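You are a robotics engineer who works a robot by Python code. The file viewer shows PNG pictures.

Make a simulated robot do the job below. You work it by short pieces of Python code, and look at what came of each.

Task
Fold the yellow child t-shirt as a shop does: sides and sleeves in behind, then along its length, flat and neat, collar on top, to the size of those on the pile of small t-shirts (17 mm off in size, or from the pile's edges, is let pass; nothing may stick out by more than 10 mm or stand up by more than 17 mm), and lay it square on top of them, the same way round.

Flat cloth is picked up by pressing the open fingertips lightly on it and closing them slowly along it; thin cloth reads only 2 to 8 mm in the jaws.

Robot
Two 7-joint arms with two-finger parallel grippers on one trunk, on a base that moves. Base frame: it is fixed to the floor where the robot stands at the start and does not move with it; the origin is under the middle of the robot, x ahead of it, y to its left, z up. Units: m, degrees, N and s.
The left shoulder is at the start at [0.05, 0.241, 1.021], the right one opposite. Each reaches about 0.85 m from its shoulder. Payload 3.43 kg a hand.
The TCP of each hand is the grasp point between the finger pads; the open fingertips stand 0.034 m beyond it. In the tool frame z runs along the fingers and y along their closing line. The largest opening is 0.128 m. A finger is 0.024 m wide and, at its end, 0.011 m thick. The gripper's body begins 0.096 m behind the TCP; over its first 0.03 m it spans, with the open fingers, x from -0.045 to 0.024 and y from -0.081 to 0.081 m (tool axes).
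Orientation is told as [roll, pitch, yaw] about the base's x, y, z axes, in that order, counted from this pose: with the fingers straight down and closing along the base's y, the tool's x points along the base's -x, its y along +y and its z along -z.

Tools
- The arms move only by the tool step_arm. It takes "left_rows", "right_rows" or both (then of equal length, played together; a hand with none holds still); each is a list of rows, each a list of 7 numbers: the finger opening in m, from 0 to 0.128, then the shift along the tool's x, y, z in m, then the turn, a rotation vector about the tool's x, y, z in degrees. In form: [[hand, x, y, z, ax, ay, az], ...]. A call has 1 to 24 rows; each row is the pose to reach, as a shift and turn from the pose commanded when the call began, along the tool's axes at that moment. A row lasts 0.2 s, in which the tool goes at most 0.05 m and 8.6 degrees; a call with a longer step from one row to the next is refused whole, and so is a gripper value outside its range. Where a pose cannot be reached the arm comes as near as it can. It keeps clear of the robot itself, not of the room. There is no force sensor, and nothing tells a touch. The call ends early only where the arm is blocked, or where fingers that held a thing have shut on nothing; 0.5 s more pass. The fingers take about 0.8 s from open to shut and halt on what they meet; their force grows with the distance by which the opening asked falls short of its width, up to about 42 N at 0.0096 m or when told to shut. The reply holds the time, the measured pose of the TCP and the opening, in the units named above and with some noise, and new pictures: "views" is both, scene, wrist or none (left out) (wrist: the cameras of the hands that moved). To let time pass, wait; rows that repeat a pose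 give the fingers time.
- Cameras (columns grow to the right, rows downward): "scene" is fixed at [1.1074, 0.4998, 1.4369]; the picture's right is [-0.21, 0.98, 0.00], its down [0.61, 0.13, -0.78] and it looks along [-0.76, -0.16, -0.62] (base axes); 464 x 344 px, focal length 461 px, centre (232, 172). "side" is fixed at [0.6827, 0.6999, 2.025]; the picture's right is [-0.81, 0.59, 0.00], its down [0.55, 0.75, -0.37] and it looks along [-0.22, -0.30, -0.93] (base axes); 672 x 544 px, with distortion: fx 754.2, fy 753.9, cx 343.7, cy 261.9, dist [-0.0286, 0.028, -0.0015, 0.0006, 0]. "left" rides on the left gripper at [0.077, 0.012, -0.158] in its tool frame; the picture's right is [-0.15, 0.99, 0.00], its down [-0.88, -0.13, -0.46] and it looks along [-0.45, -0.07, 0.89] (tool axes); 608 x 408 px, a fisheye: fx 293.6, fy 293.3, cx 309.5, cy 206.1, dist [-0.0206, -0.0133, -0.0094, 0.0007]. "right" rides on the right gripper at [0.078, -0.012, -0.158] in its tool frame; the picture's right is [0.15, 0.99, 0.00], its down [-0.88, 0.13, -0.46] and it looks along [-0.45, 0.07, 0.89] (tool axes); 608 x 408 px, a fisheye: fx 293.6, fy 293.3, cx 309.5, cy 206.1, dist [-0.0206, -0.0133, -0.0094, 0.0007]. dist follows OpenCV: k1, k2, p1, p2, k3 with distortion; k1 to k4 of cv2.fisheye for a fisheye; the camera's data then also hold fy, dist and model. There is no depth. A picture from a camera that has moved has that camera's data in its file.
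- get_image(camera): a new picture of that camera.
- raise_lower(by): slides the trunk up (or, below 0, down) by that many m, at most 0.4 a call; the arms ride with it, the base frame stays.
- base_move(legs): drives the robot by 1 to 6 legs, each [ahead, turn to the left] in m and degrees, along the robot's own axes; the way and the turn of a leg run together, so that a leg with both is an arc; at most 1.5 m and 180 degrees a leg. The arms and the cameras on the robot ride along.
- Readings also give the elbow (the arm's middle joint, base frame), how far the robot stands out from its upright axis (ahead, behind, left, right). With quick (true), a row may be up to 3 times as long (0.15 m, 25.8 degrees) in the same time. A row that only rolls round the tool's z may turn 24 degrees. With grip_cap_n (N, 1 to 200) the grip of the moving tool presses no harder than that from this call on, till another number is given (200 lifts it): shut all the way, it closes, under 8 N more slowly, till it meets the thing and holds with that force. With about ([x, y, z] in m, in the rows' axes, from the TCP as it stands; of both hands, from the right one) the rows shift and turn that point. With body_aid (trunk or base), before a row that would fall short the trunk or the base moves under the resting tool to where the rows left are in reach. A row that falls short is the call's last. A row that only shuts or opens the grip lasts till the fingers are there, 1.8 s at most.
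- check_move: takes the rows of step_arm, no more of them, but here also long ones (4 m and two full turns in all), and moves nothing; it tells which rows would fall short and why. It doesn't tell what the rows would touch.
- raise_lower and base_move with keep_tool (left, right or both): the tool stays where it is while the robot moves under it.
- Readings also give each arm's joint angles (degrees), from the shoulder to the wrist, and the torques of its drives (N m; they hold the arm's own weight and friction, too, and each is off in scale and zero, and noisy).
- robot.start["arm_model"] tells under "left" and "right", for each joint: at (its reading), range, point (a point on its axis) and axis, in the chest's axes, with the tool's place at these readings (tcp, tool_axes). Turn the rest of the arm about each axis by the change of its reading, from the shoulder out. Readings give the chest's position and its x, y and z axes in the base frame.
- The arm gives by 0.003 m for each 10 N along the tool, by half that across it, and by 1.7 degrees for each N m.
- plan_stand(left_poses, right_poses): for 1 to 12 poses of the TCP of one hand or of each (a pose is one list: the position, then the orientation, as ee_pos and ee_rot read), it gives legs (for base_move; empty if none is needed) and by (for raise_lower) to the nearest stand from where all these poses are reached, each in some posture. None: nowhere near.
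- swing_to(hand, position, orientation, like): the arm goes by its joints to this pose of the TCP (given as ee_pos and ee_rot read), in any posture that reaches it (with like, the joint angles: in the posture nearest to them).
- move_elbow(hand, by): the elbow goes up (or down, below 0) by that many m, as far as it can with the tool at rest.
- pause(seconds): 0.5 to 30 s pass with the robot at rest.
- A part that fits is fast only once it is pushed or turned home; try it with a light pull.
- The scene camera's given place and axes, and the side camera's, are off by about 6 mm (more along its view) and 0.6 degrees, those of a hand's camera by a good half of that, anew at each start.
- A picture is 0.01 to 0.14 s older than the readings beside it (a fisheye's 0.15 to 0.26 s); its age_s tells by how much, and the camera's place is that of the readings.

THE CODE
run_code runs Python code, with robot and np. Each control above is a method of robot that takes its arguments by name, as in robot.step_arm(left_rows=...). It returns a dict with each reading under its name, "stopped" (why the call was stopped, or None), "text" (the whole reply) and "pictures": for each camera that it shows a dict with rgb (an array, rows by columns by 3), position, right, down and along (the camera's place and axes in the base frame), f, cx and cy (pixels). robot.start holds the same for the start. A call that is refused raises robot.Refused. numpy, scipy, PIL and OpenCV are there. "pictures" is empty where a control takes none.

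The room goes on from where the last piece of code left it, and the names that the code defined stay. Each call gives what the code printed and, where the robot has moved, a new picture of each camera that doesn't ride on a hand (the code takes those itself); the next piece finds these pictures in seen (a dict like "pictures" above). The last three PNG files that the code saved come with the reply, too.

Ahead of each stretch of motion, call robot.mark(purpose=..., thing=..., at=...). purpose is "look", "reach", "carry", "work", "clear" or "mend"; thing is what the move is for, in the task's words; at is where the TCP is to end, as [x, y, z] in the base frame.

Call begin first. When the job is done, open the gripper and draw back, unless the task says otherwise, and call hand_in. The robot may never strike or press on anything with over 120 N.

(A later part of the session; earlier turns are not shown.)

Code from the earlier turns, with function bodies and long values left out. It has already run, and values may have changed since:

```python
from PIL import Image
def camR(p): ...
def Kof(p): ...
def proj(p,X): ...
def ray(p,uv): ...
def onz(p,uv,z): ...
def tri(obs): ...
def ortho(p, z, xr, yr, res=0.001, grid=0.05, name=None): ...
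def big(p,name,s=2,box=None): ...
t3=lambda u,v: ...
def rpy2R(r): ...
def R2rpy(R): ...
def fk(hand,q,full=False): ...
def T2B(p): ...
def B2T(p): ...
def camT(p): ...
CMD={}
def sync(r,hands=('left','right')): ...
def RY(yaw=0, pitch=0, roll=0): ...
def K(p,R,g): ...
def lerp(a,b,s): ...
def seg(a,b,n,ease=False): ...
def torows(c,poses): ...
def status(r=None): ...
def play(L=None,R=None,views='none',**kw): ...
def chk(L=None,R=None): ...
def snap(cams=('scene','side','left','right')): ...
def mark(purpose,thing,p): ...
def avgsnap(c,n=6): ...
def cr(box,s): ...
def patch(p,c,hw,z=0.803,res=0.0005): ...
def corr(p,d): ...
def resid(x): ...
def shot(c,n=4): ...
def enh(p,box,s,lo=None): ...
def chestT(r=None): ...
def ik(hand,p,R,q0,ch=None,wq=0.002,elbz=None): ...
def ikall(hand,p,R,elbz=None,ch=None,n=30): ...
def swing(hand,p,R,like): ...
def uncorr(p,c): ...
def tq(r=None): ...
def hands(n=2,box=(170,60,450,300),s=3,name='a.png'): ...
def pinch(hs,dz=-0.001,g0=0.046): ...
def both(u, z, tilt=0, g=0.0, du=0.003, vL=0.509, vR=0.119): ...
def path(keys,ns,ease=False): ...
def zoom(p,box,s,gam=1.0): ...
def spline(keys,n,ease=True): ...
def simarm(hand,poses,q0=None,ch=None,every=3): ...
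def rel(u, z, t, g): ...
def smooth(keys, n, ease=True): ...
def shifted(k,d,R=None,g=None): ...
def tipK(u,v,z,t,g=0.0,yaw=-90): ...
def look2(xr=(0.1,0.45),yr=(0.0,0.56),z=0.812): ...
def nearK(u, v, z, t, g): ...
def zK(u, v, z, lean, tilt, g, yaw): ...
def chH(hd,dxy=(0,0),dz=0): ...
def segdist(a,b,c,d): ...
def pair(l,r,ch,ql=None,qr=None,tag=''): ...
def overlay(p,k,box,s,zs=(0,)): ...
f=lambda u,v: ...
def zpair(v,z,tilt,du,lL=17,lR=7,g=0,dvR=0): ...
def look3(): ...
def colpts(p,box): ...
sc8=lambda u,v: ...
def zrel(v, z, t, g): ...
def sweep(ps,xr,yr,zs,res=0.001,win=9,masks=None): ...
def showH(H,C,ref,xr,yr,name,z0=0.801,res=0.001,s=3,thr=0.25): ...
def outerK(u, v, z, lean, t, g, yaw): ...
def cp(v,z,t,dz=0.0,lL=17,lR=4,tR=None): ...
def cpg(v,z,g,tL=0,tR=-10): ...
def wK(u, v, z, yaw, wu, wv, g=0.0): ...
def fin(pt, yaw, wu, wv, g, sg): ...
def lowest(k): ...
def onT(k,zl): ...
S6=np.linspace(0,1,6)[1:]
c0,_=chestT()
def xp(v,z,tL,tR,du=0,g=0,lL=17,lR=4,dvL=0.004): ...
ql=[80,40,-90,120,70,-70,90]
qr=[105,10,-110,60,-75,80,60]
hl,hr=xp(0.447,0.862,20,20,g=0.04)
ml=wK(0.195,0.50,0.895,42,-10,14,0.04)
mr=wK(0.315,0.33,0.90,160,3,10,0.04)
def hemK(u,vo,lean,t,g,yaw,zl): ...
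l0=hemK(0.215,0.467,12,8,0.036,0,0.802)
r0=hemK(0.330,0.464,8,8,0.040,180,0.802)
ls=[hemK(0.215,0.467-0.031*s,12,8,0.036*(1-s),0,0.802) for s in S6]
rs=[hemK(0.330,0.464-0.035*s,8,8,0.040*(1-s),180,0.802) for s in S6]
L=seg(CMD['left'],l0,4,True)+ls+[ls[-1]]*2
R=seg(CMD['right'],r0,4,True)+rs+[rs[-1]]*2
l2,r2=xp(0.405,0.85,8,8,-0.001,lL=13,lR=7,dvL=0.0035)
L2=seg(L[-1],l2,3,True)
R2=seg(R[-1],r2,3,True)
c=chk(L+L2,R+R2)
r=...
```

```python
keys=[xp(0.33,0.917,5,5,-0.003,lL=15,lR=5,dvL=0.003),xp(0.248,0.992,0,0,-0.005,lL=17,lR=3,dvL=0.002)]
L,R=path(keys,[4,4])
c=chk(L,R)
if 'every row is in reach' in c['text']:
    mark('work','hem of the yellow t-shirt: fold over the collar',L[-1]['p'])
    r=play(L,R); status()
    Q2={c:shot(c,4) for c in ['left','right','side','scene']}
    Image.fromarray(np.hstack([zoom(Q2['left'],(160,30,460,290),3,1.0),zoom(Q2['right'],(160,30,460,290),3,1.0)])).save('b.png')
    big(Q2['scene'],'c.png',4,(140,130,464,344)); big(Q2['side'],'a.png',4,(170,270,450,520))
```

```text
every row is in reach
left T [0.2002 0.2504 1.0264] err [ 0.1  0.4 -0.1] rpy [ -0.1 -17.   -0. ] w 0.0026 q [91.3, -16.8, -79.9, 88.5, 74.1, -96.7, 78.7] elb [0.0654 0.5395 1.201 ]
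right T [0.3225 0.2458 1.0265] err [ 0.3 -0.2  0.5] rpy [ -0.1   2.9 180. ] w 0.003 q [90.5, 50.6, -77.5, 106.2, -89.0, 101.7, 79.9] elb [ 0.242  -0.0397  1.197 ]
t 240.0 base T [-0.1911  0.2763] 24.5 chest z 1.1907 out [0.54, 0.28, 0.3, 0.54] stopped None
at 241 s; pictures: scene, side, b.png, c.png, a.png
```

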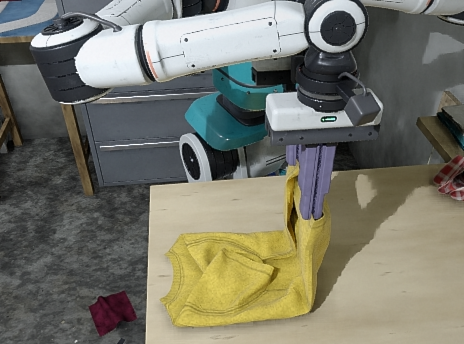

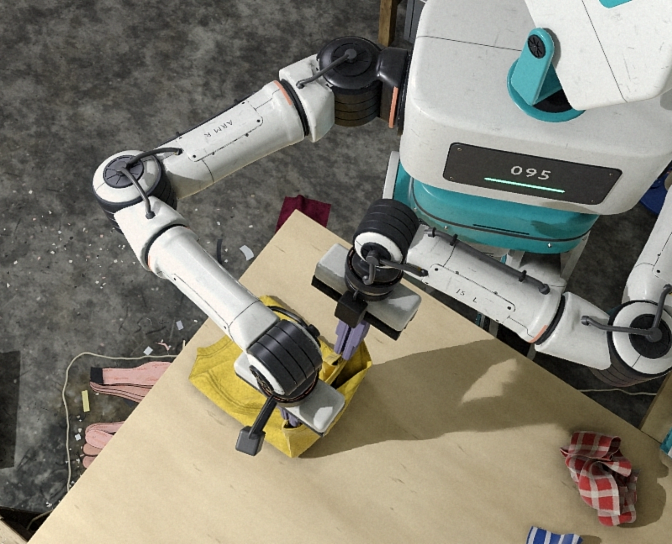

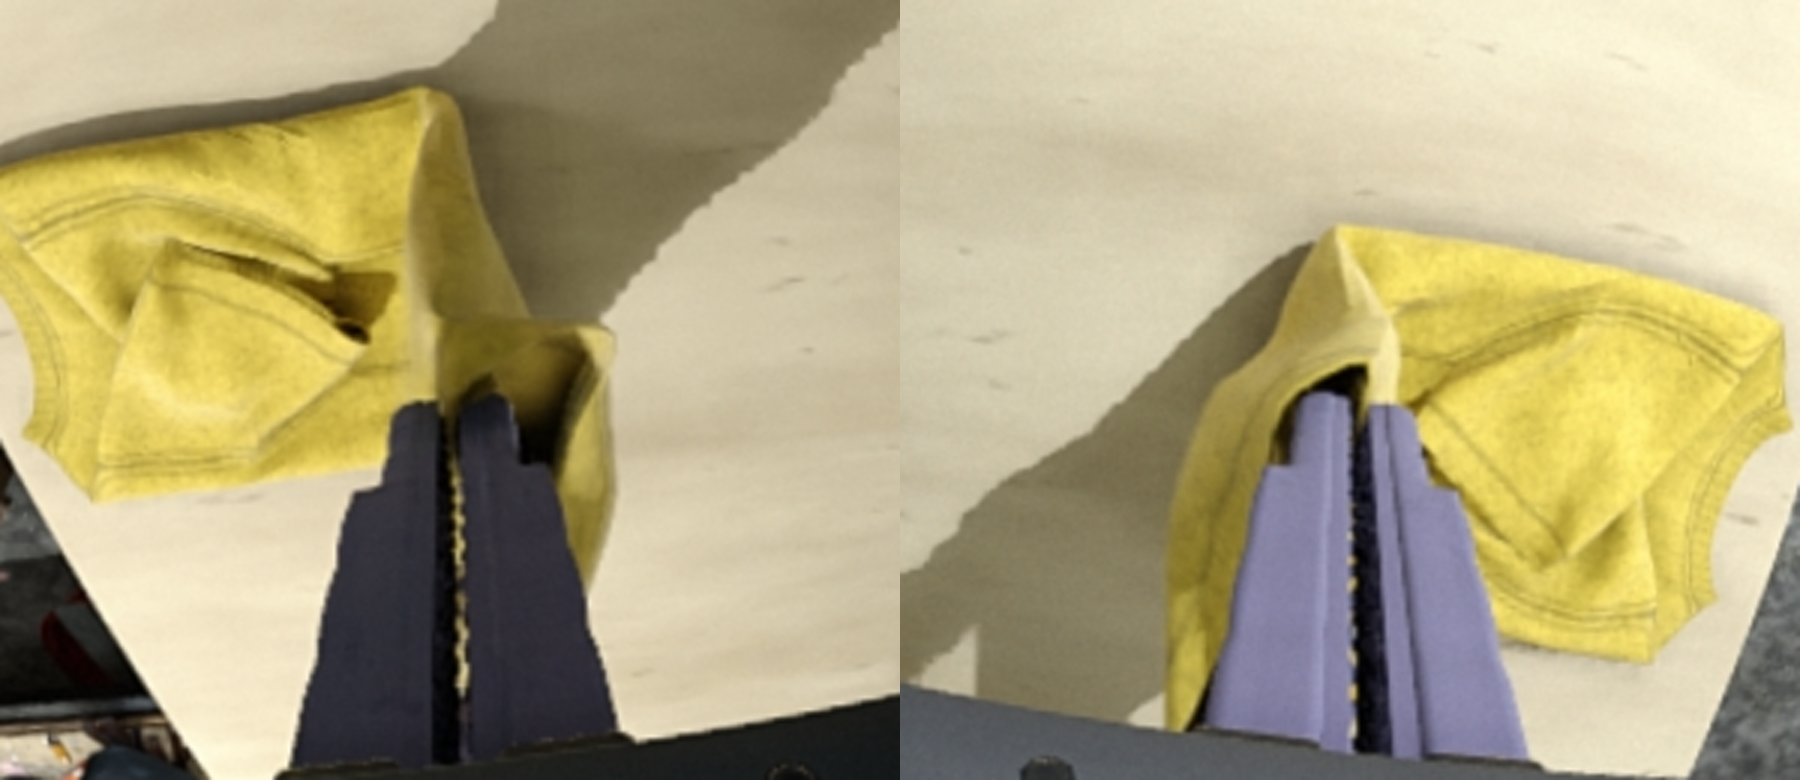

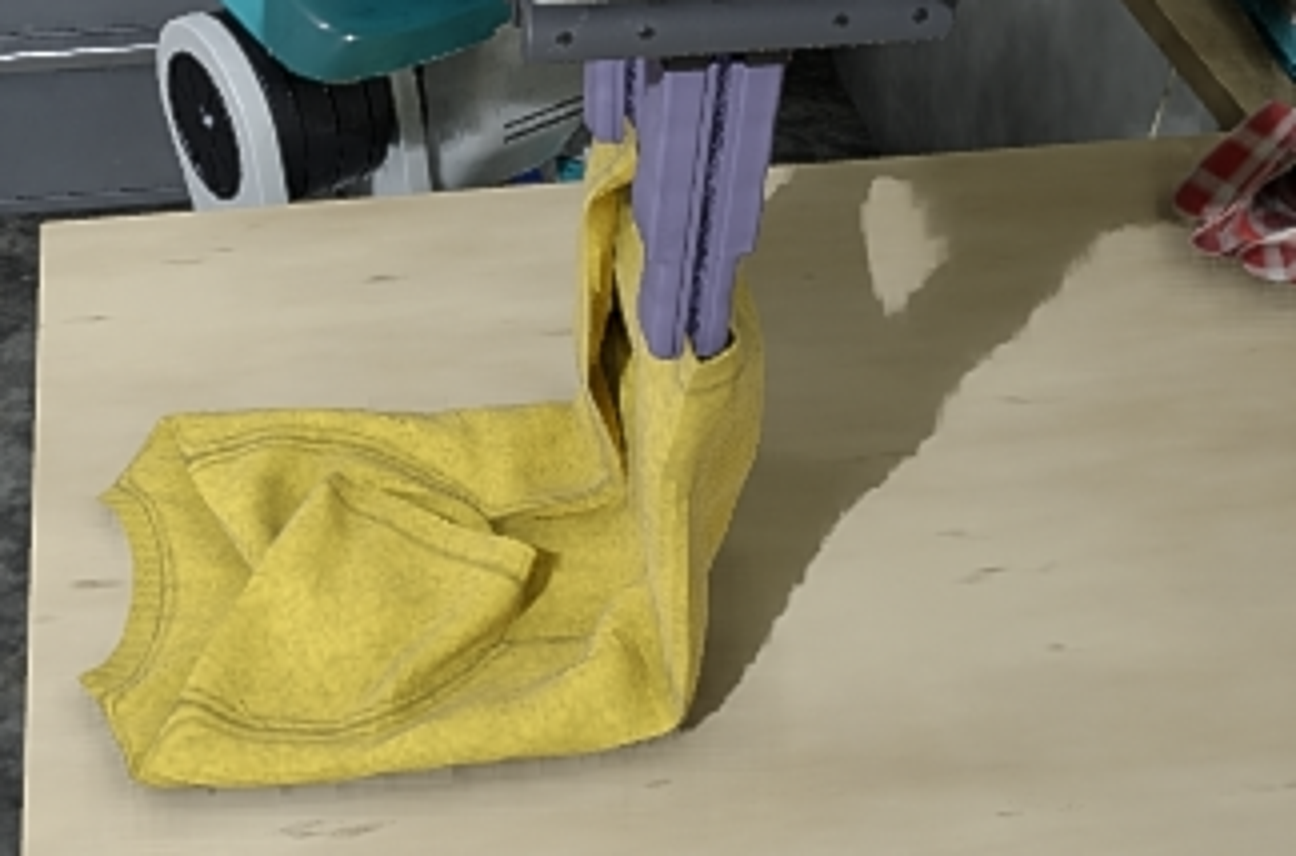

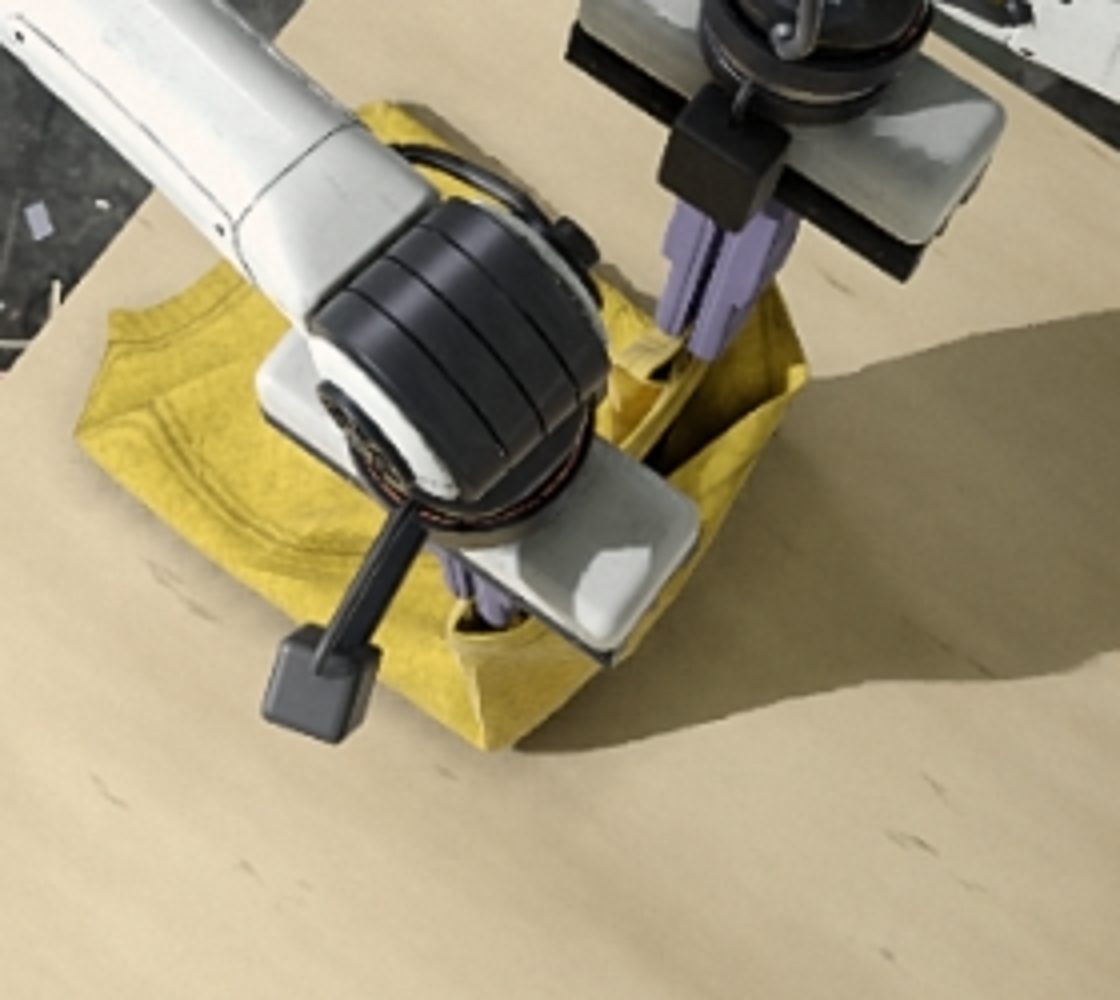

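```python
mark('work','hem of the yellow t-shirt: fold over the collar',[0.20,0.08,0.87])
r=robot.base_move(legs=[[0,-39]],keep_tool='both'); print(r['stopped']); sync(r); status()
keys=[xp(0.195,0.952,-3,-6,-0.006,lL=17,lR=3,dvL=0.002),xp(0.135,0.898,-6,-14,-0.008,lL=17,lR=3,dvL=0.002),xp(0.09,0.855,-7,-18,-0.010,lL=17,lR=3,dvL=0.002)]
L,R=path(keys,[3,3,3])
c=chk(L,R)
if 'every row is in reach' in c['text']:
    r=play(L,R); status()
    Q2={c:shot(c,4) for c in ['left','right','side','scene']}
    Image.fromarray(np.hstack([zoom(Q2['left'],(220,30,520,290),3,1.0),zoom(Q2['right'],(100,30,400,290),3,1.0)])).save('b.png')
    big(Q2['scene'],'c.png',6,(140,190,350,344)); ortho(Q2['side'],0.825,(0.12,0.41),(-0.01,0.32),res=0.0003,grid=0.02,name='a.png')
```

```text
None
left T [0.2009 0.2552 1.0262] err [0. 0. 0.] rpy [ -0.1 -16.9   0.6] w 0.0026 q [86.8, 23.2, -74.8, 121.7, 78.3, -109.3, 108.4] elb [0.2254 0.5318 1.181 ]
right T [0.3227 0.2525 1.0255] err [0. 0. 0.] rpy [   0.     3.  -179.3] w 0.003 q [94.5, -10.1, -82.3, 55.2, -92.7, 96.3, 50.8] elb [0.1108 0.0311 1.219 ]
t 246.8 base T [-0.1895  0.2797] -13.9 chest z 1.1921 out [0.59, 0.28, 0.41, 0.3] stopped None
every row is in reach
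left T [0.1947 0.0881 0.8888] err [-0.3  0.1 -0.5] rpy [  7.3 -17.   -1.9] w 0.0026 q [84.2, -11.3, -98.8, 79.9, 71.1, -93.0, 105.7] elb [0.1863 0.3508 1.158 ]
right T [0.3177 0.0781 0.8875] err [0.5 0.6 0.2] rpy [-17.8   2.8 179.2] w 0.003 q [74.5, 25.0, -79.3, 74.0, -91.3, 77.6, 32.7] elb [ 0.0458 -0.1454  1.118 ]
t 249.2 base T [-0.1895  0.2798] -13.9 chest z 1.1917 out [0.64, 0.28, 0.3, 0.42] stopped None
at 249 s; pictures: scene, side, b.png, c.png, a.png
```

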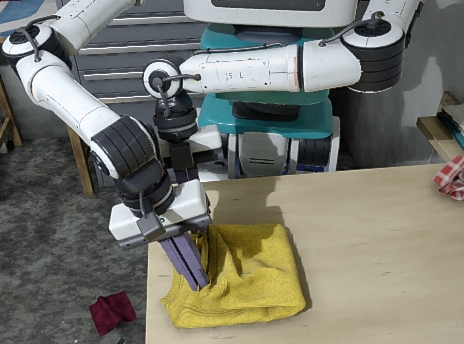

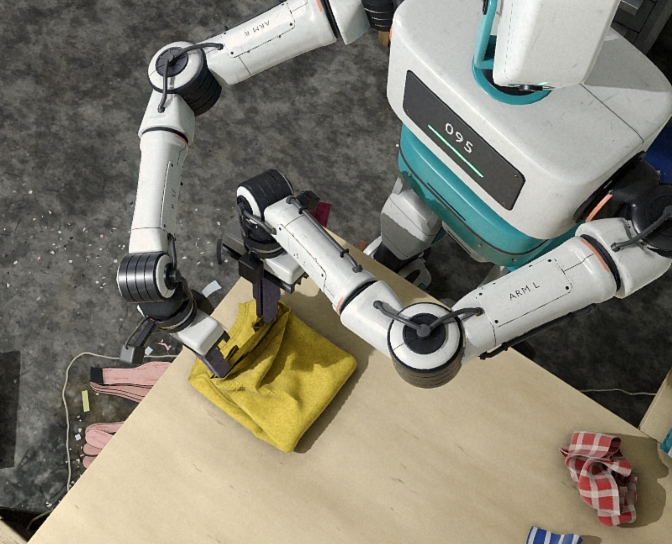

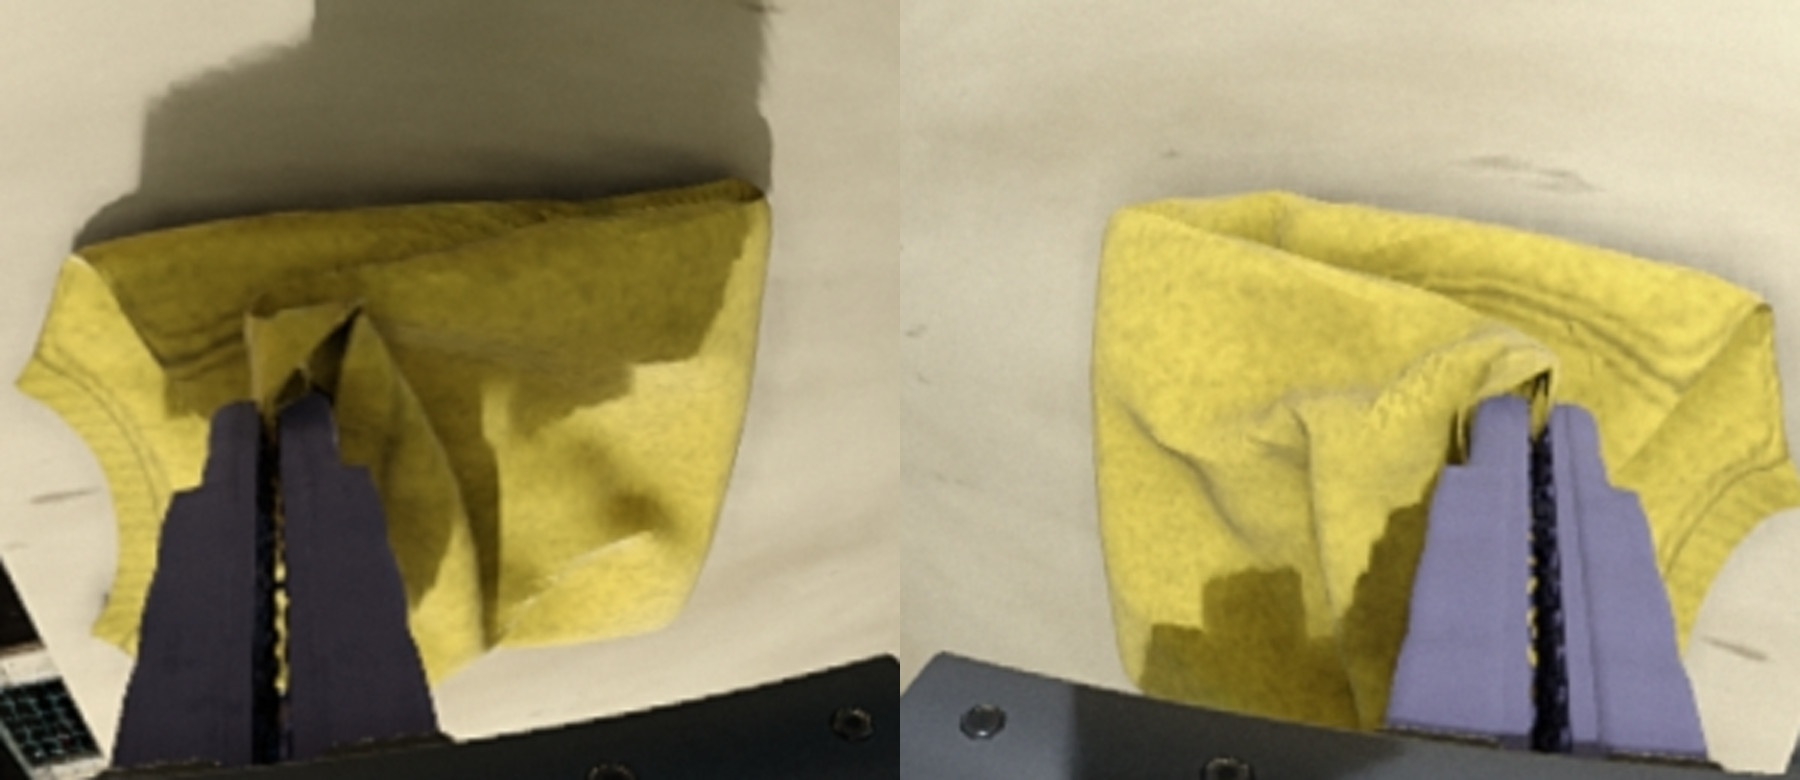

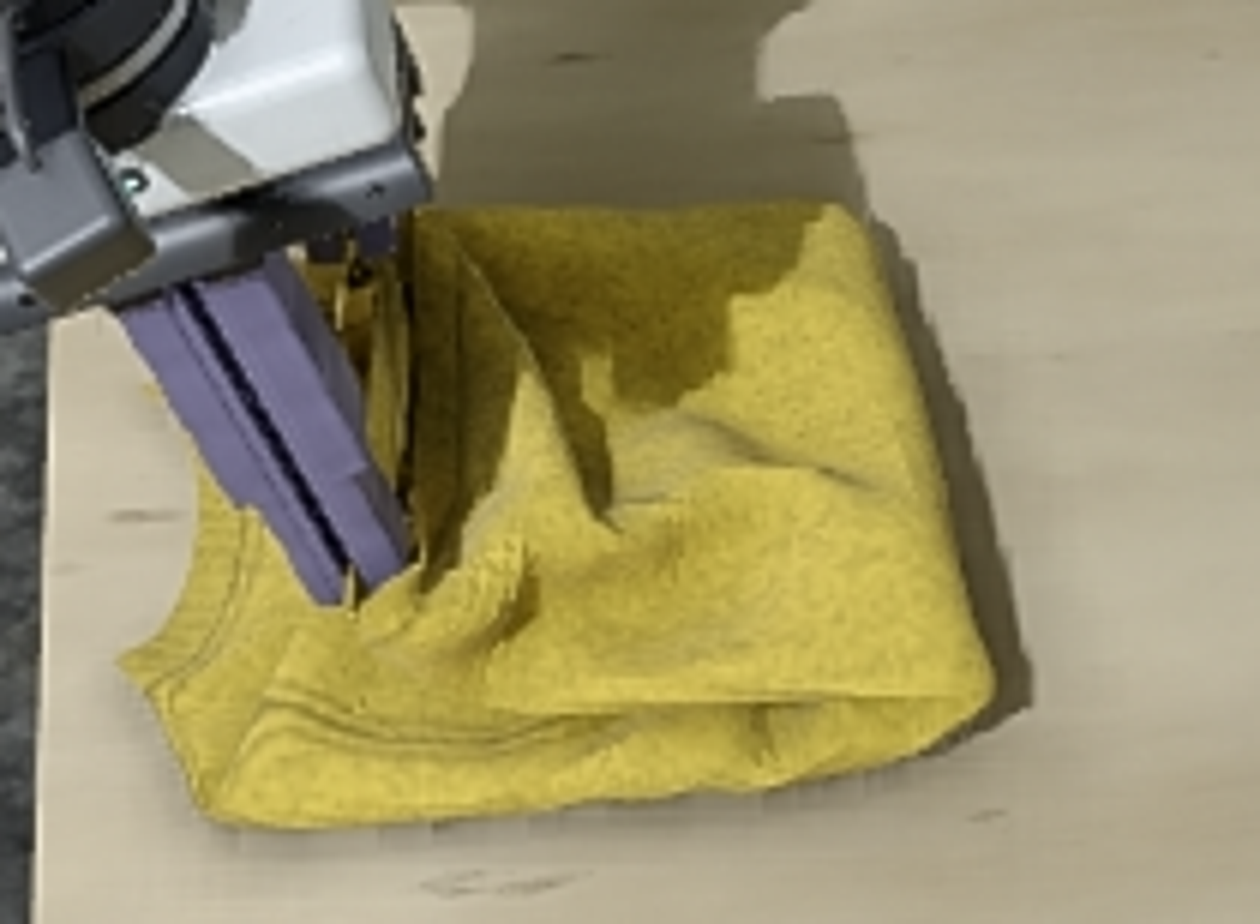

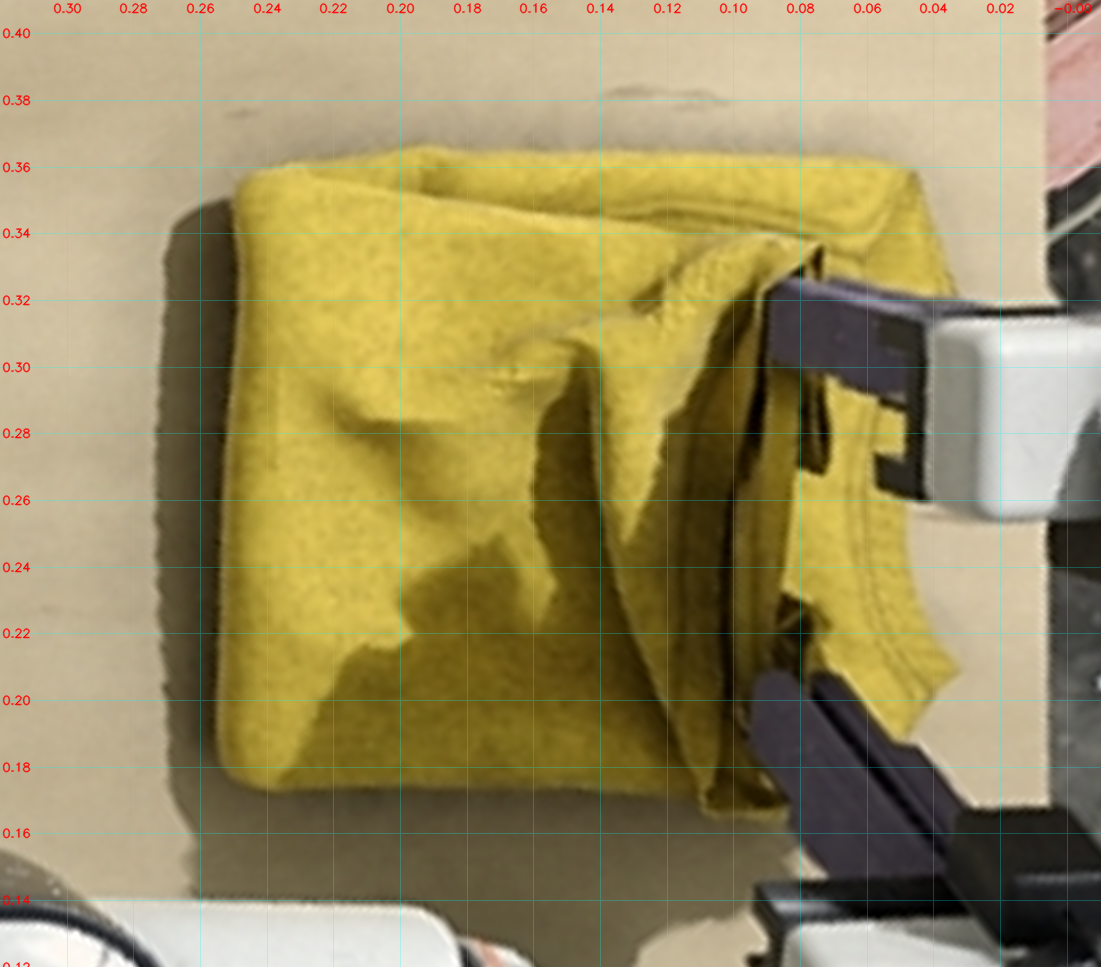

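```python
P=dict(lL=17,lR=3,dvL=0.002)
keys=[xp(0.075,0.836,-7,-18,-0.009,**P),xp(0.068,0.834,-3,-10,-0.009,g=0.018,**P),xp(0.035,0.828,5,0,-0.009,g=0.02,**P),xp(0.022,0.83,8,2,-0.009,g=0.02,**P),xp(0.03,0.87,8,4,-0.009,g=0.03,**P),xp(0.06,0.91,2,0,-0.009,g=0.036,**P)]
L,R=path(keys,[2,2,3,1,2,2])
c=chk(L,R)
if 'every row is in reach' in c['text']:
    mark('work','hem of the yellow t-shirt: set down and let go',keys[0][0]['p'])
    r=play(L,R); status()
    Q2={c:shot(c,8) for c in ['left','right','side','scene']}
    Image.fromarray(np.hstack([zoom(Q2['left'],(220,30,520,290),3,1.0),zoom(Q2['right'],(100,30,400,290),3,1.0)])).save('b.png')
    big(Q2['scene'],'a.png',6,(140,190,350,344))
    xr=(0.14,0.39); yr=(0.0,0.28)
    H,C=sweep([Q2['left'],Q2['right'],Q2['side'],Q2['scene']],xr,yr,np.arange(0.798,0.875,0.001),win=11)
    showH(H,C,Q2['side'],xr,yr,'c.png',thr=0.2,s=3)
```

```text
every row is in reach
left T [0.1964 0.0635 0.9447] err [0.4 0.3 0.2] rpy [ -2.2 -16.8   0.6] w 0.0356 q [88.8, -8.3, -92.5, 84.7, 72.3, -90.5, 107.4] elb [0.1962 0.3643 1.183 ]
right T [0.3185 0.058  0.9439] err [ 0.3  0.  -0.1] rpy [  0.2   3.1 180. ] w 0.0363 q [84.9, 20.2, -84.1, 76.0, -97.8, 90.7, 41.5] elb [ 0.0684 -0.1255  1.166 ]
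t 252.3 base T [-0.1895  0.2797] -13.9 chest z 1.1906 out [0.63, 0.28, 0.3, 0.39] stopped None
at 252 s; pictures: scene, side, b.png, a.png, c.png
```

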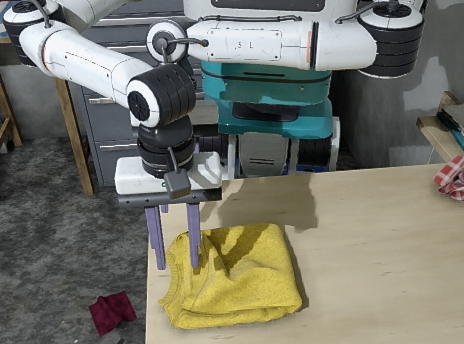

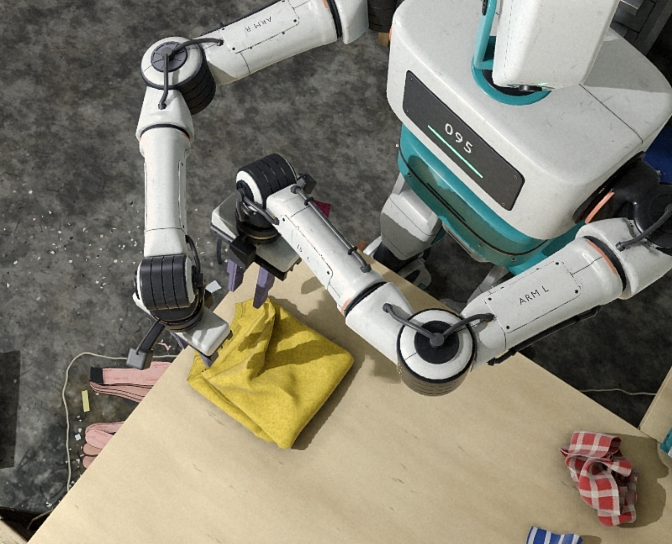

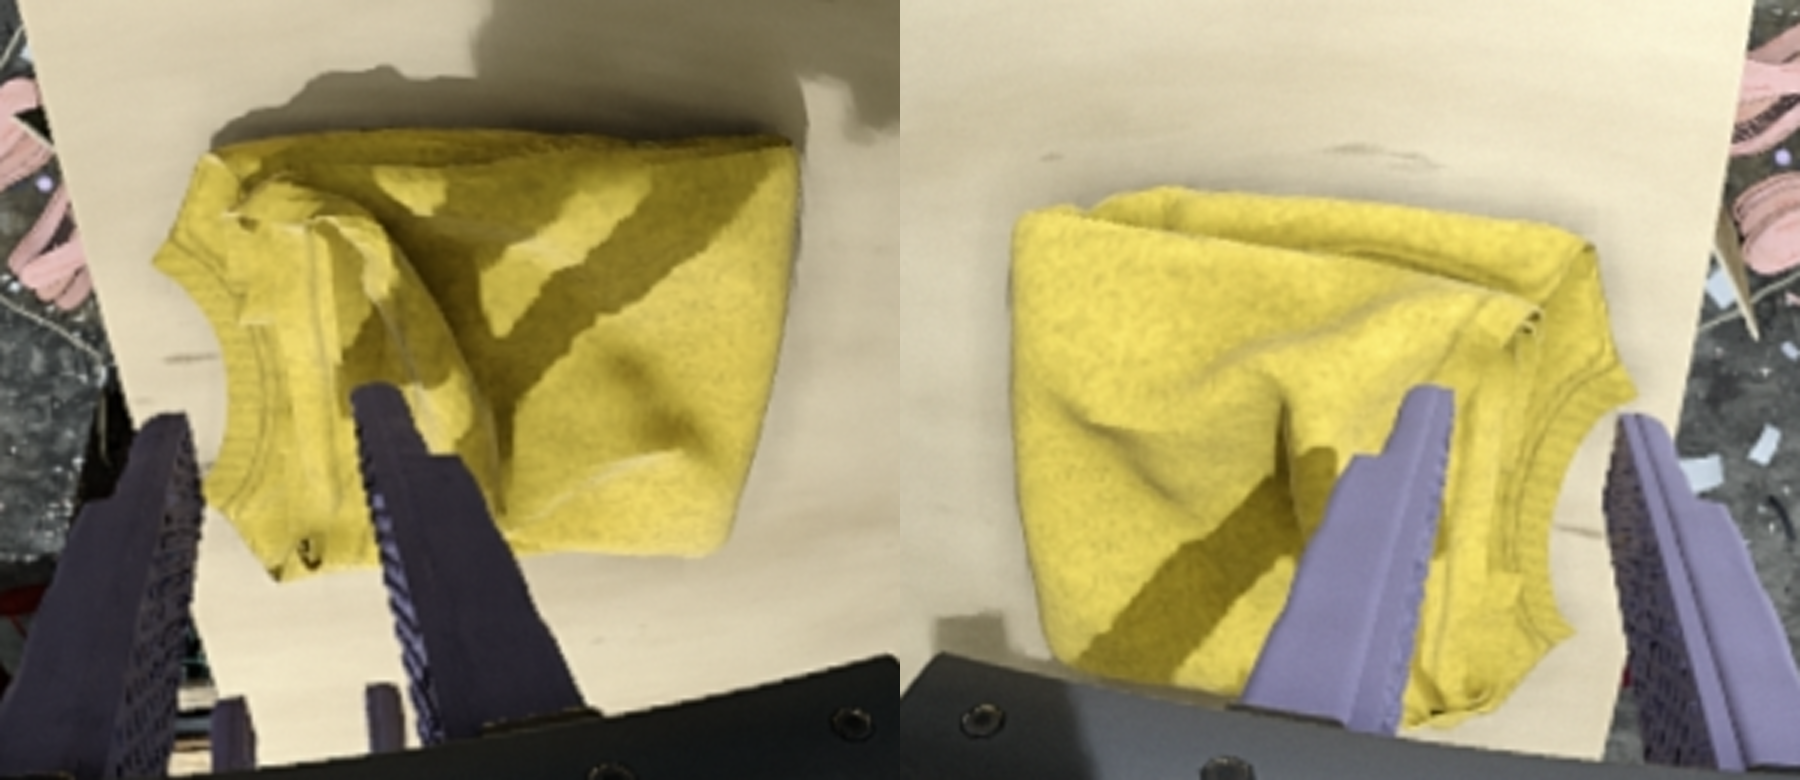

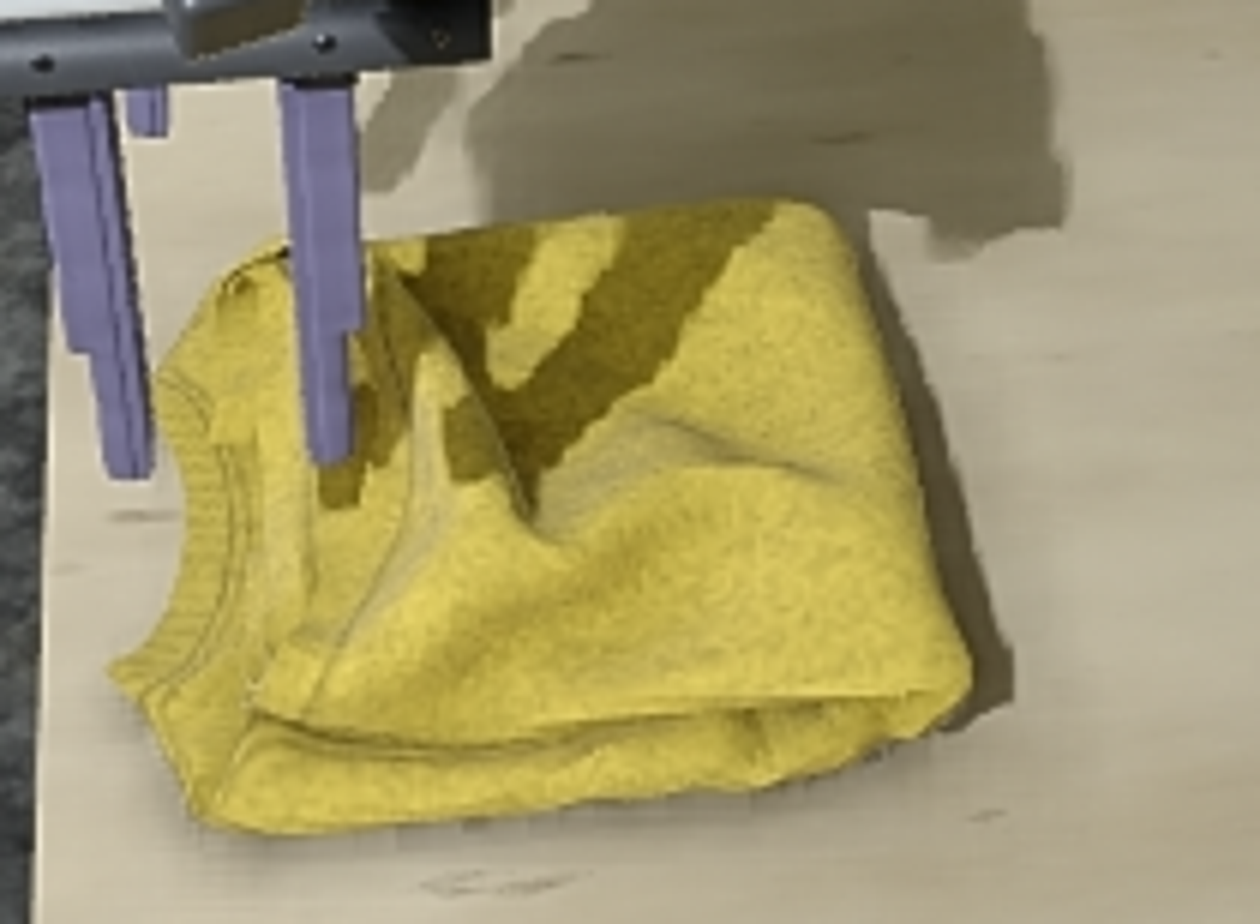

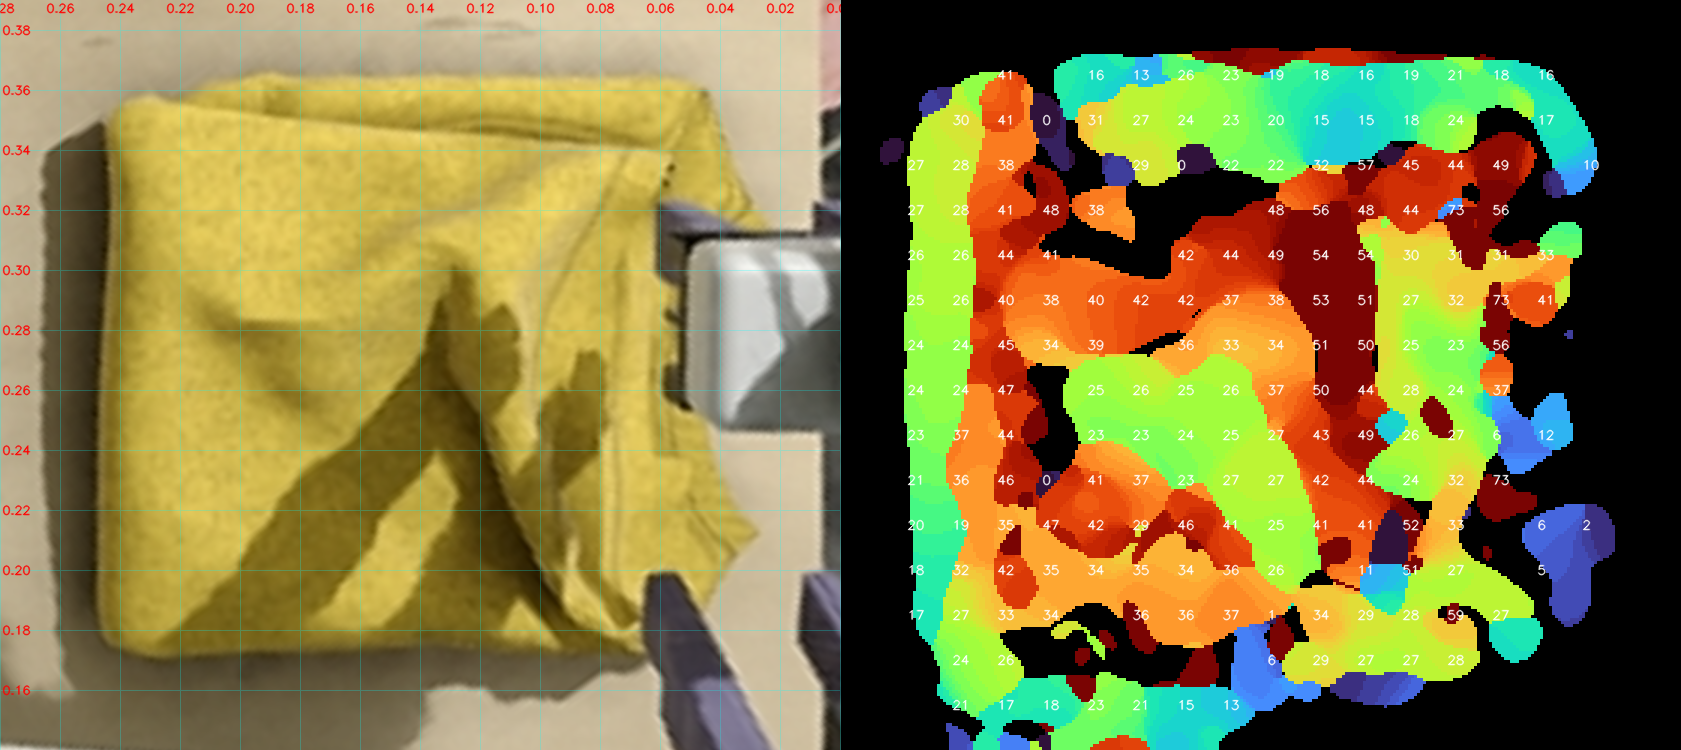

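```python
l1=wK(0.215,0.20,0.915,-55,-8,14,0.026); l2=wK(0.225,0.232,0.875,-90,0,14,0.026); l3=onT(wK(0.225,0.230,0.81,-90,0,14,0.026),0.808)
r1=wK(0.30,0.085,0.915,125,2,-10,0.03); r2=wK(0.268,0.148,0.872,90,0,-12,0.03); r3=wK(0.268,0.150,0.836,90,0,-12,0.03)
L,R=path([(l1,r1),(l2,r2),(l3,r3)],[8,5,4])
R2=seg(r3,wK(0.266,0.075,0.833,90,0,-12,0.03),5)+seg(wK(0.266,0.075,0.833,90,0,-12,0.03),wK(0.264,0.045,0.832,90,0,-12,0.03),2)
R2+=seg(R2[-1],wK(0.275,0.03,0.90,90,0,-10,0.03),3,True)
L2=[l3]*7+seg(l3,wK(0.235,0.255,0.90,-90,0,14,0.026),3,True)
c=chk(L+L2,R+R2)
if 'every row is in reach' in c['text']:
    mark('work','yellow t-shirt: smooth the outer layer',R2[6]['p'])
    r=play(L,R); tq(); r=play(L2,R2); tq(); status()
    Q2={c:shot(c,8) for c in ['left','right','side','scene']}
    Image.fromarray(np.hstack([zoom(Q2['left'],(160,100,460,330),3,1.0),zoom(Q2['right'],(160,100,460,330),3,1.0)])).save('b.png')
    big(Q2['scene'],'a.png',6,(140,190,350,344))
    H,C=sweep([Q2['left'],Q2['right'],Q2['side'],Q2['scene']],xr,yr,np.arange(0.798,0.875,0.001),win=11)
    showH(H,C,Q2['side'],xr,yr,'c.png',thr=0.2,s=3)
```

```text
every row is in reach
tq [11.29, 1.22, 5.27, 1.47, -0.18, 0.43, 0.0] [14.61, -0.19, 6.03, 1.25, 0.13, -0.13, 0.02]
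tq [13.19, 1.15, 6.78, 1.36, 0.12, 0.35, 0.02] [15.02, 0.83, 6.96, 0.67, 0.23, 0.09, 0.1]
left T [0.2354 0.2631 0.9332] err [ 0.4 -0.1  0.2] rpy [ -0.1 -14.  -90.1] w 0.0257 q [89.4, 39.9, -94.9, 113.6, 88.2, -71.3, -2.6] elb [0.203  0.6186 1.187 ]
right T [0.2751 0.0237 0.9333] err [ 0.1 -0.4 -0.2] rpy [ -0.1 -10.2  90.1] w 0.0304 q [78.5, 33.1, -77.5, 85.0, -92.1, 89.0, 126.7] elb [ 0.0222 -0.1807  1.142 ]
t 258.6 base T [-0.1895  0.2797] -13.9 chest z 1.1916 out [0.59, 0.28, 0.48, 0.46] stopped None
at 259 s; pictures: scene, side, b.png, a.png, c.png
```

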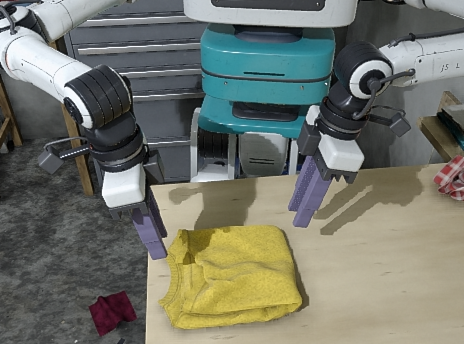

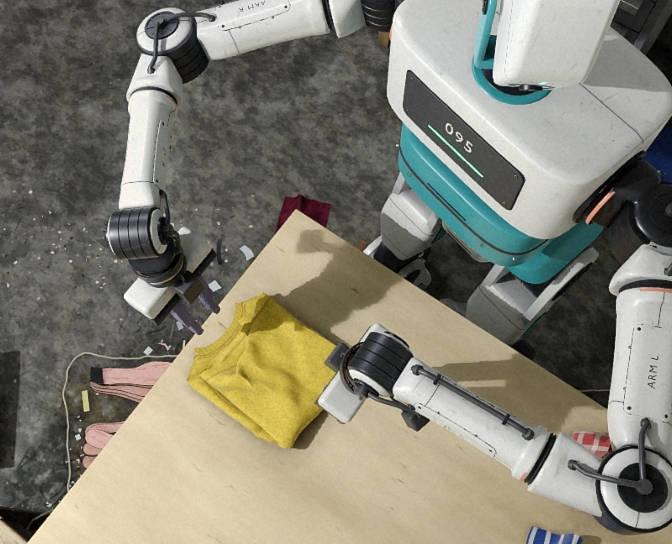

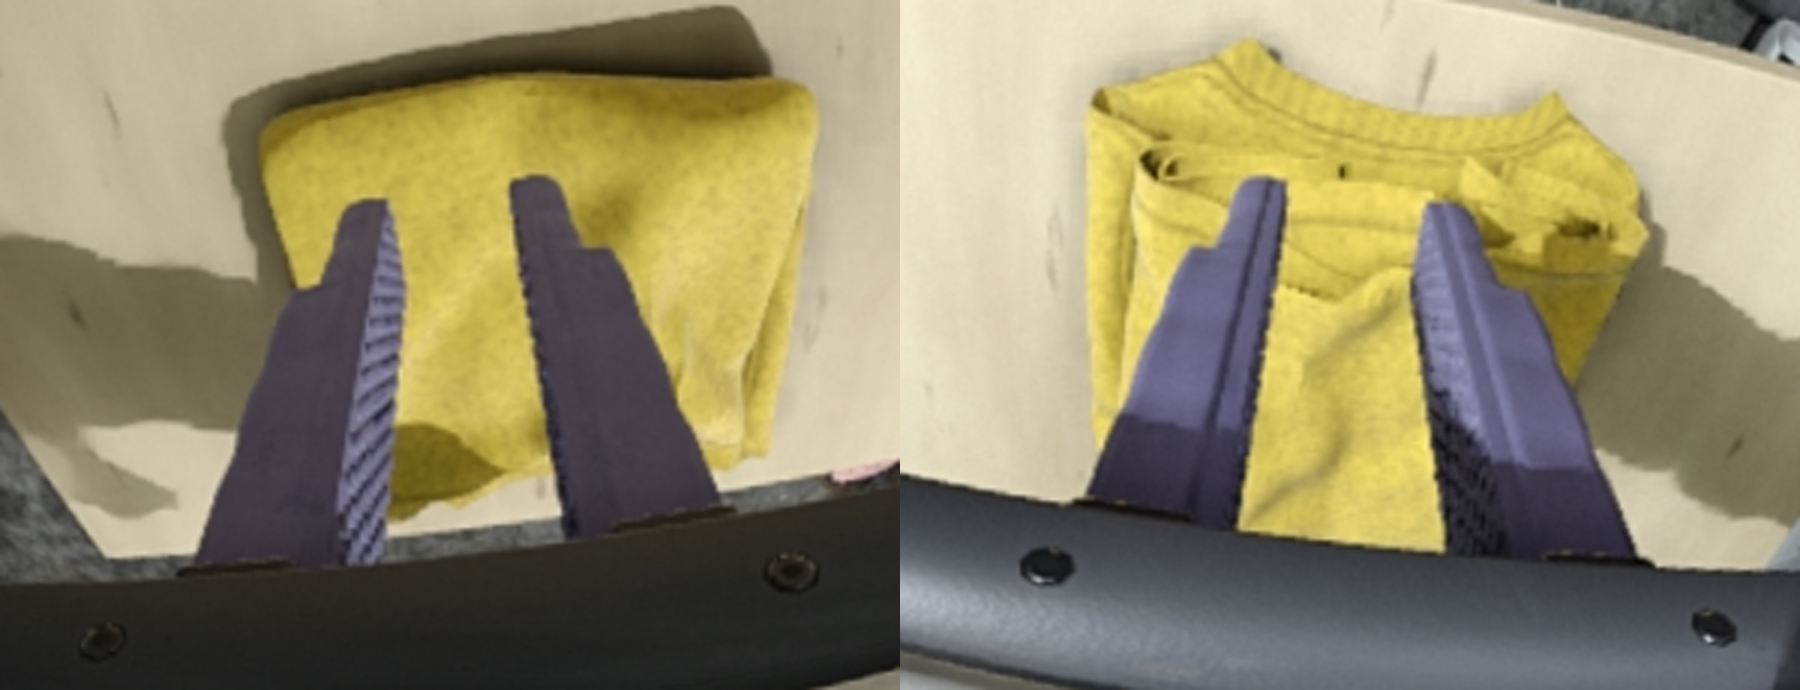

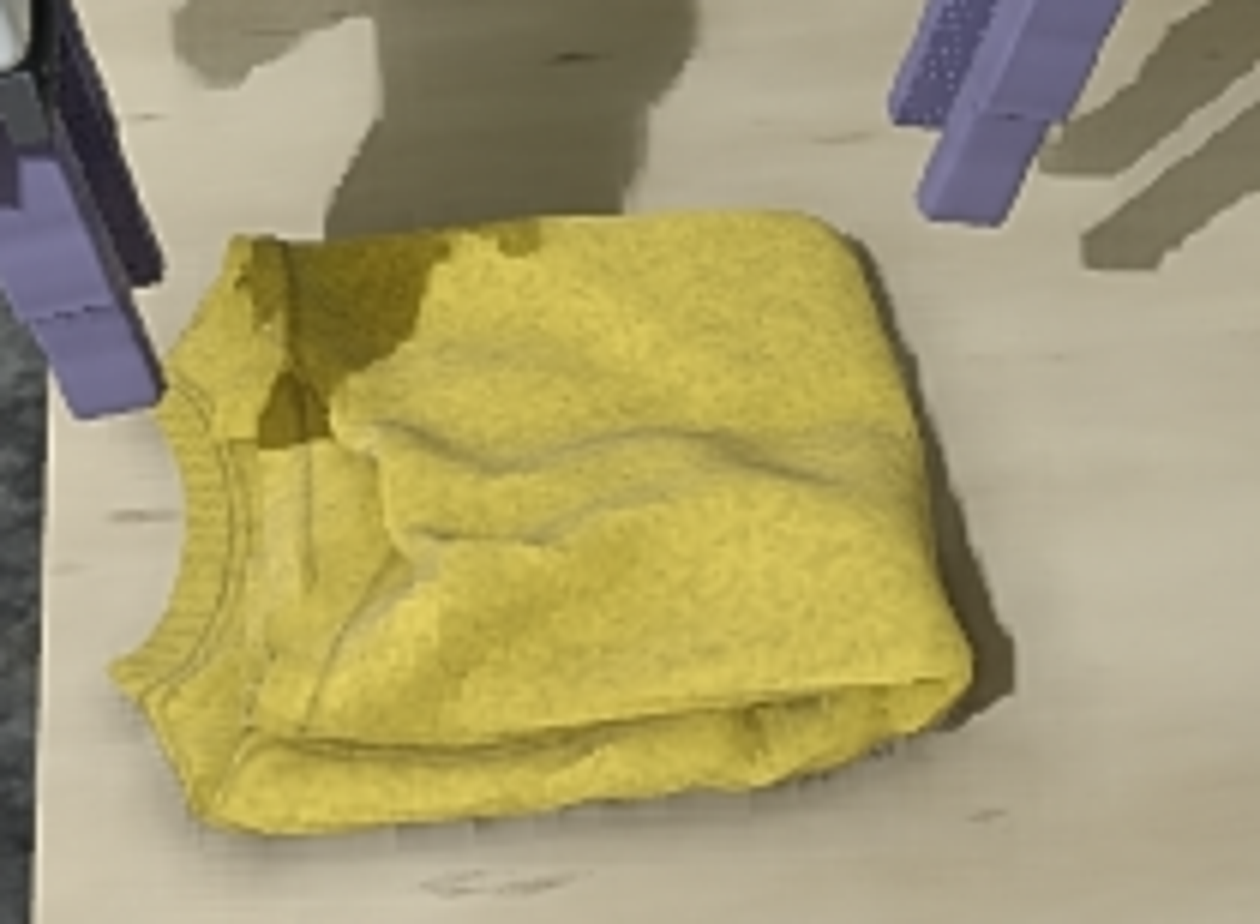

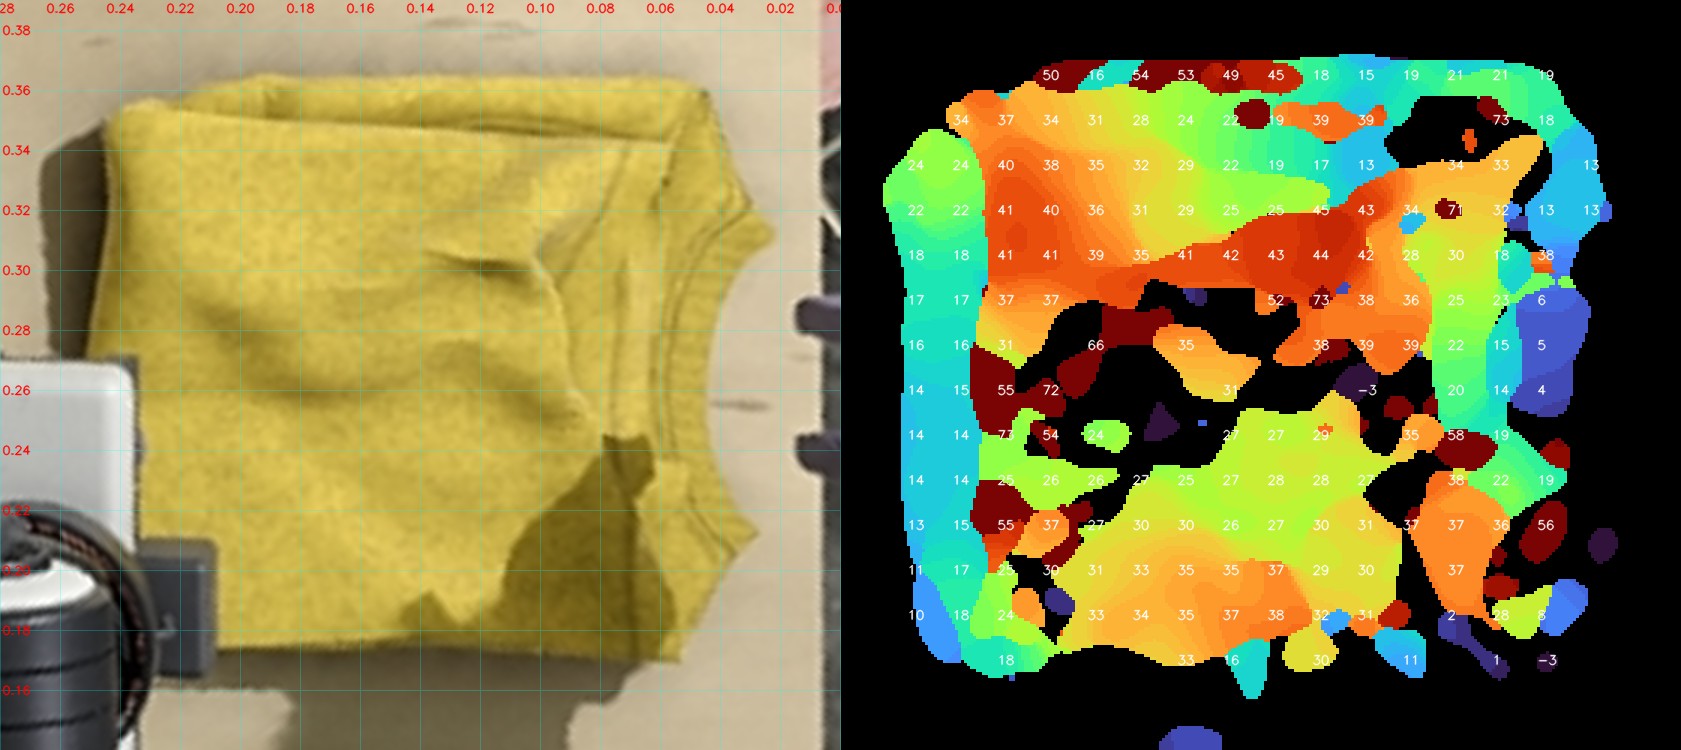

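```python
l1=wK(0.305,0.232,0.865,-90,0,10,0.03); l2=onT(wK(0.314,0.227,0.81,-90,0,8,0.03),0.8075)
r1=wK(0.298,0.076,0.862,90,0,-4,0.012); r2=wK(0.298,0.078,0.8125,90,0,-2,0.012); r3=wK(0.298,0.054,0.8125,90,0,-2,0.012)
L,R=path([(l1,r1),(l2,r2),(l2,r3),(wK(0.28,0.25,0.90,-90,0,14,0.026),wK(0.27,0.035,0.895,90,0,-10,0.026))],[4,4,3,4],True)
c=chk(L,R)
if 'every row is in reach' in c['text']:
    mark('work','yellow t-shirt: press the fold and smooth the hem',l2['p'])
    r=play(L,R); status()
    Q2={c:shot(c,8) for c in ['left','right','side','scene']}
    Image.fromarray(np.hstack([zoom(Q2['left'],(160,100,460,330),3,1.0),zoom(Q2['right'],(160,100,460,330),3,1.0)])).save('b.png')
    big(Q2['scene'],'a.png',6,(140,190,350,344))
    H,C=sweep([Q2['left'],Q2['right'],Q2['side'],Q2['scene']],xr,yr,np.arange(0.798,0.86,0.001),win=11)
    showH(H,C,Q2['side'],xr,yr,'c.png',thr=0.2,s=3)
```

```text
every row is in reach
left T [0.28   0.2585 0.933 ] err [-0.   0.3  0. ] rpy [  0.1 -14.2 -89.8] w 0.0248 q [88.8, 37.7, -94.0, 103.7, 90.4, -71.7, -10.4] elb [0.2077 0.6075 1.185 ]
right T [0.2695 0.0293 0.9289] err [-0.5  0.2  0.4] rpy [ 0.1 -9.9 90. ] w 0.0264 q [77.9, 33.1, -77.8, 86.5, -92.6, 88.7, 128.4] elb [ 0.0222 -0.1807  1.14  ]
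t 262.4 base T [-0.1895  0.2797] -13.9 chest z 1.1922 out [0.58, 0.28, 0.48, 0.46] stopped None
at 262 s; pictures: scene, side, b.png, a.png, c.png
```

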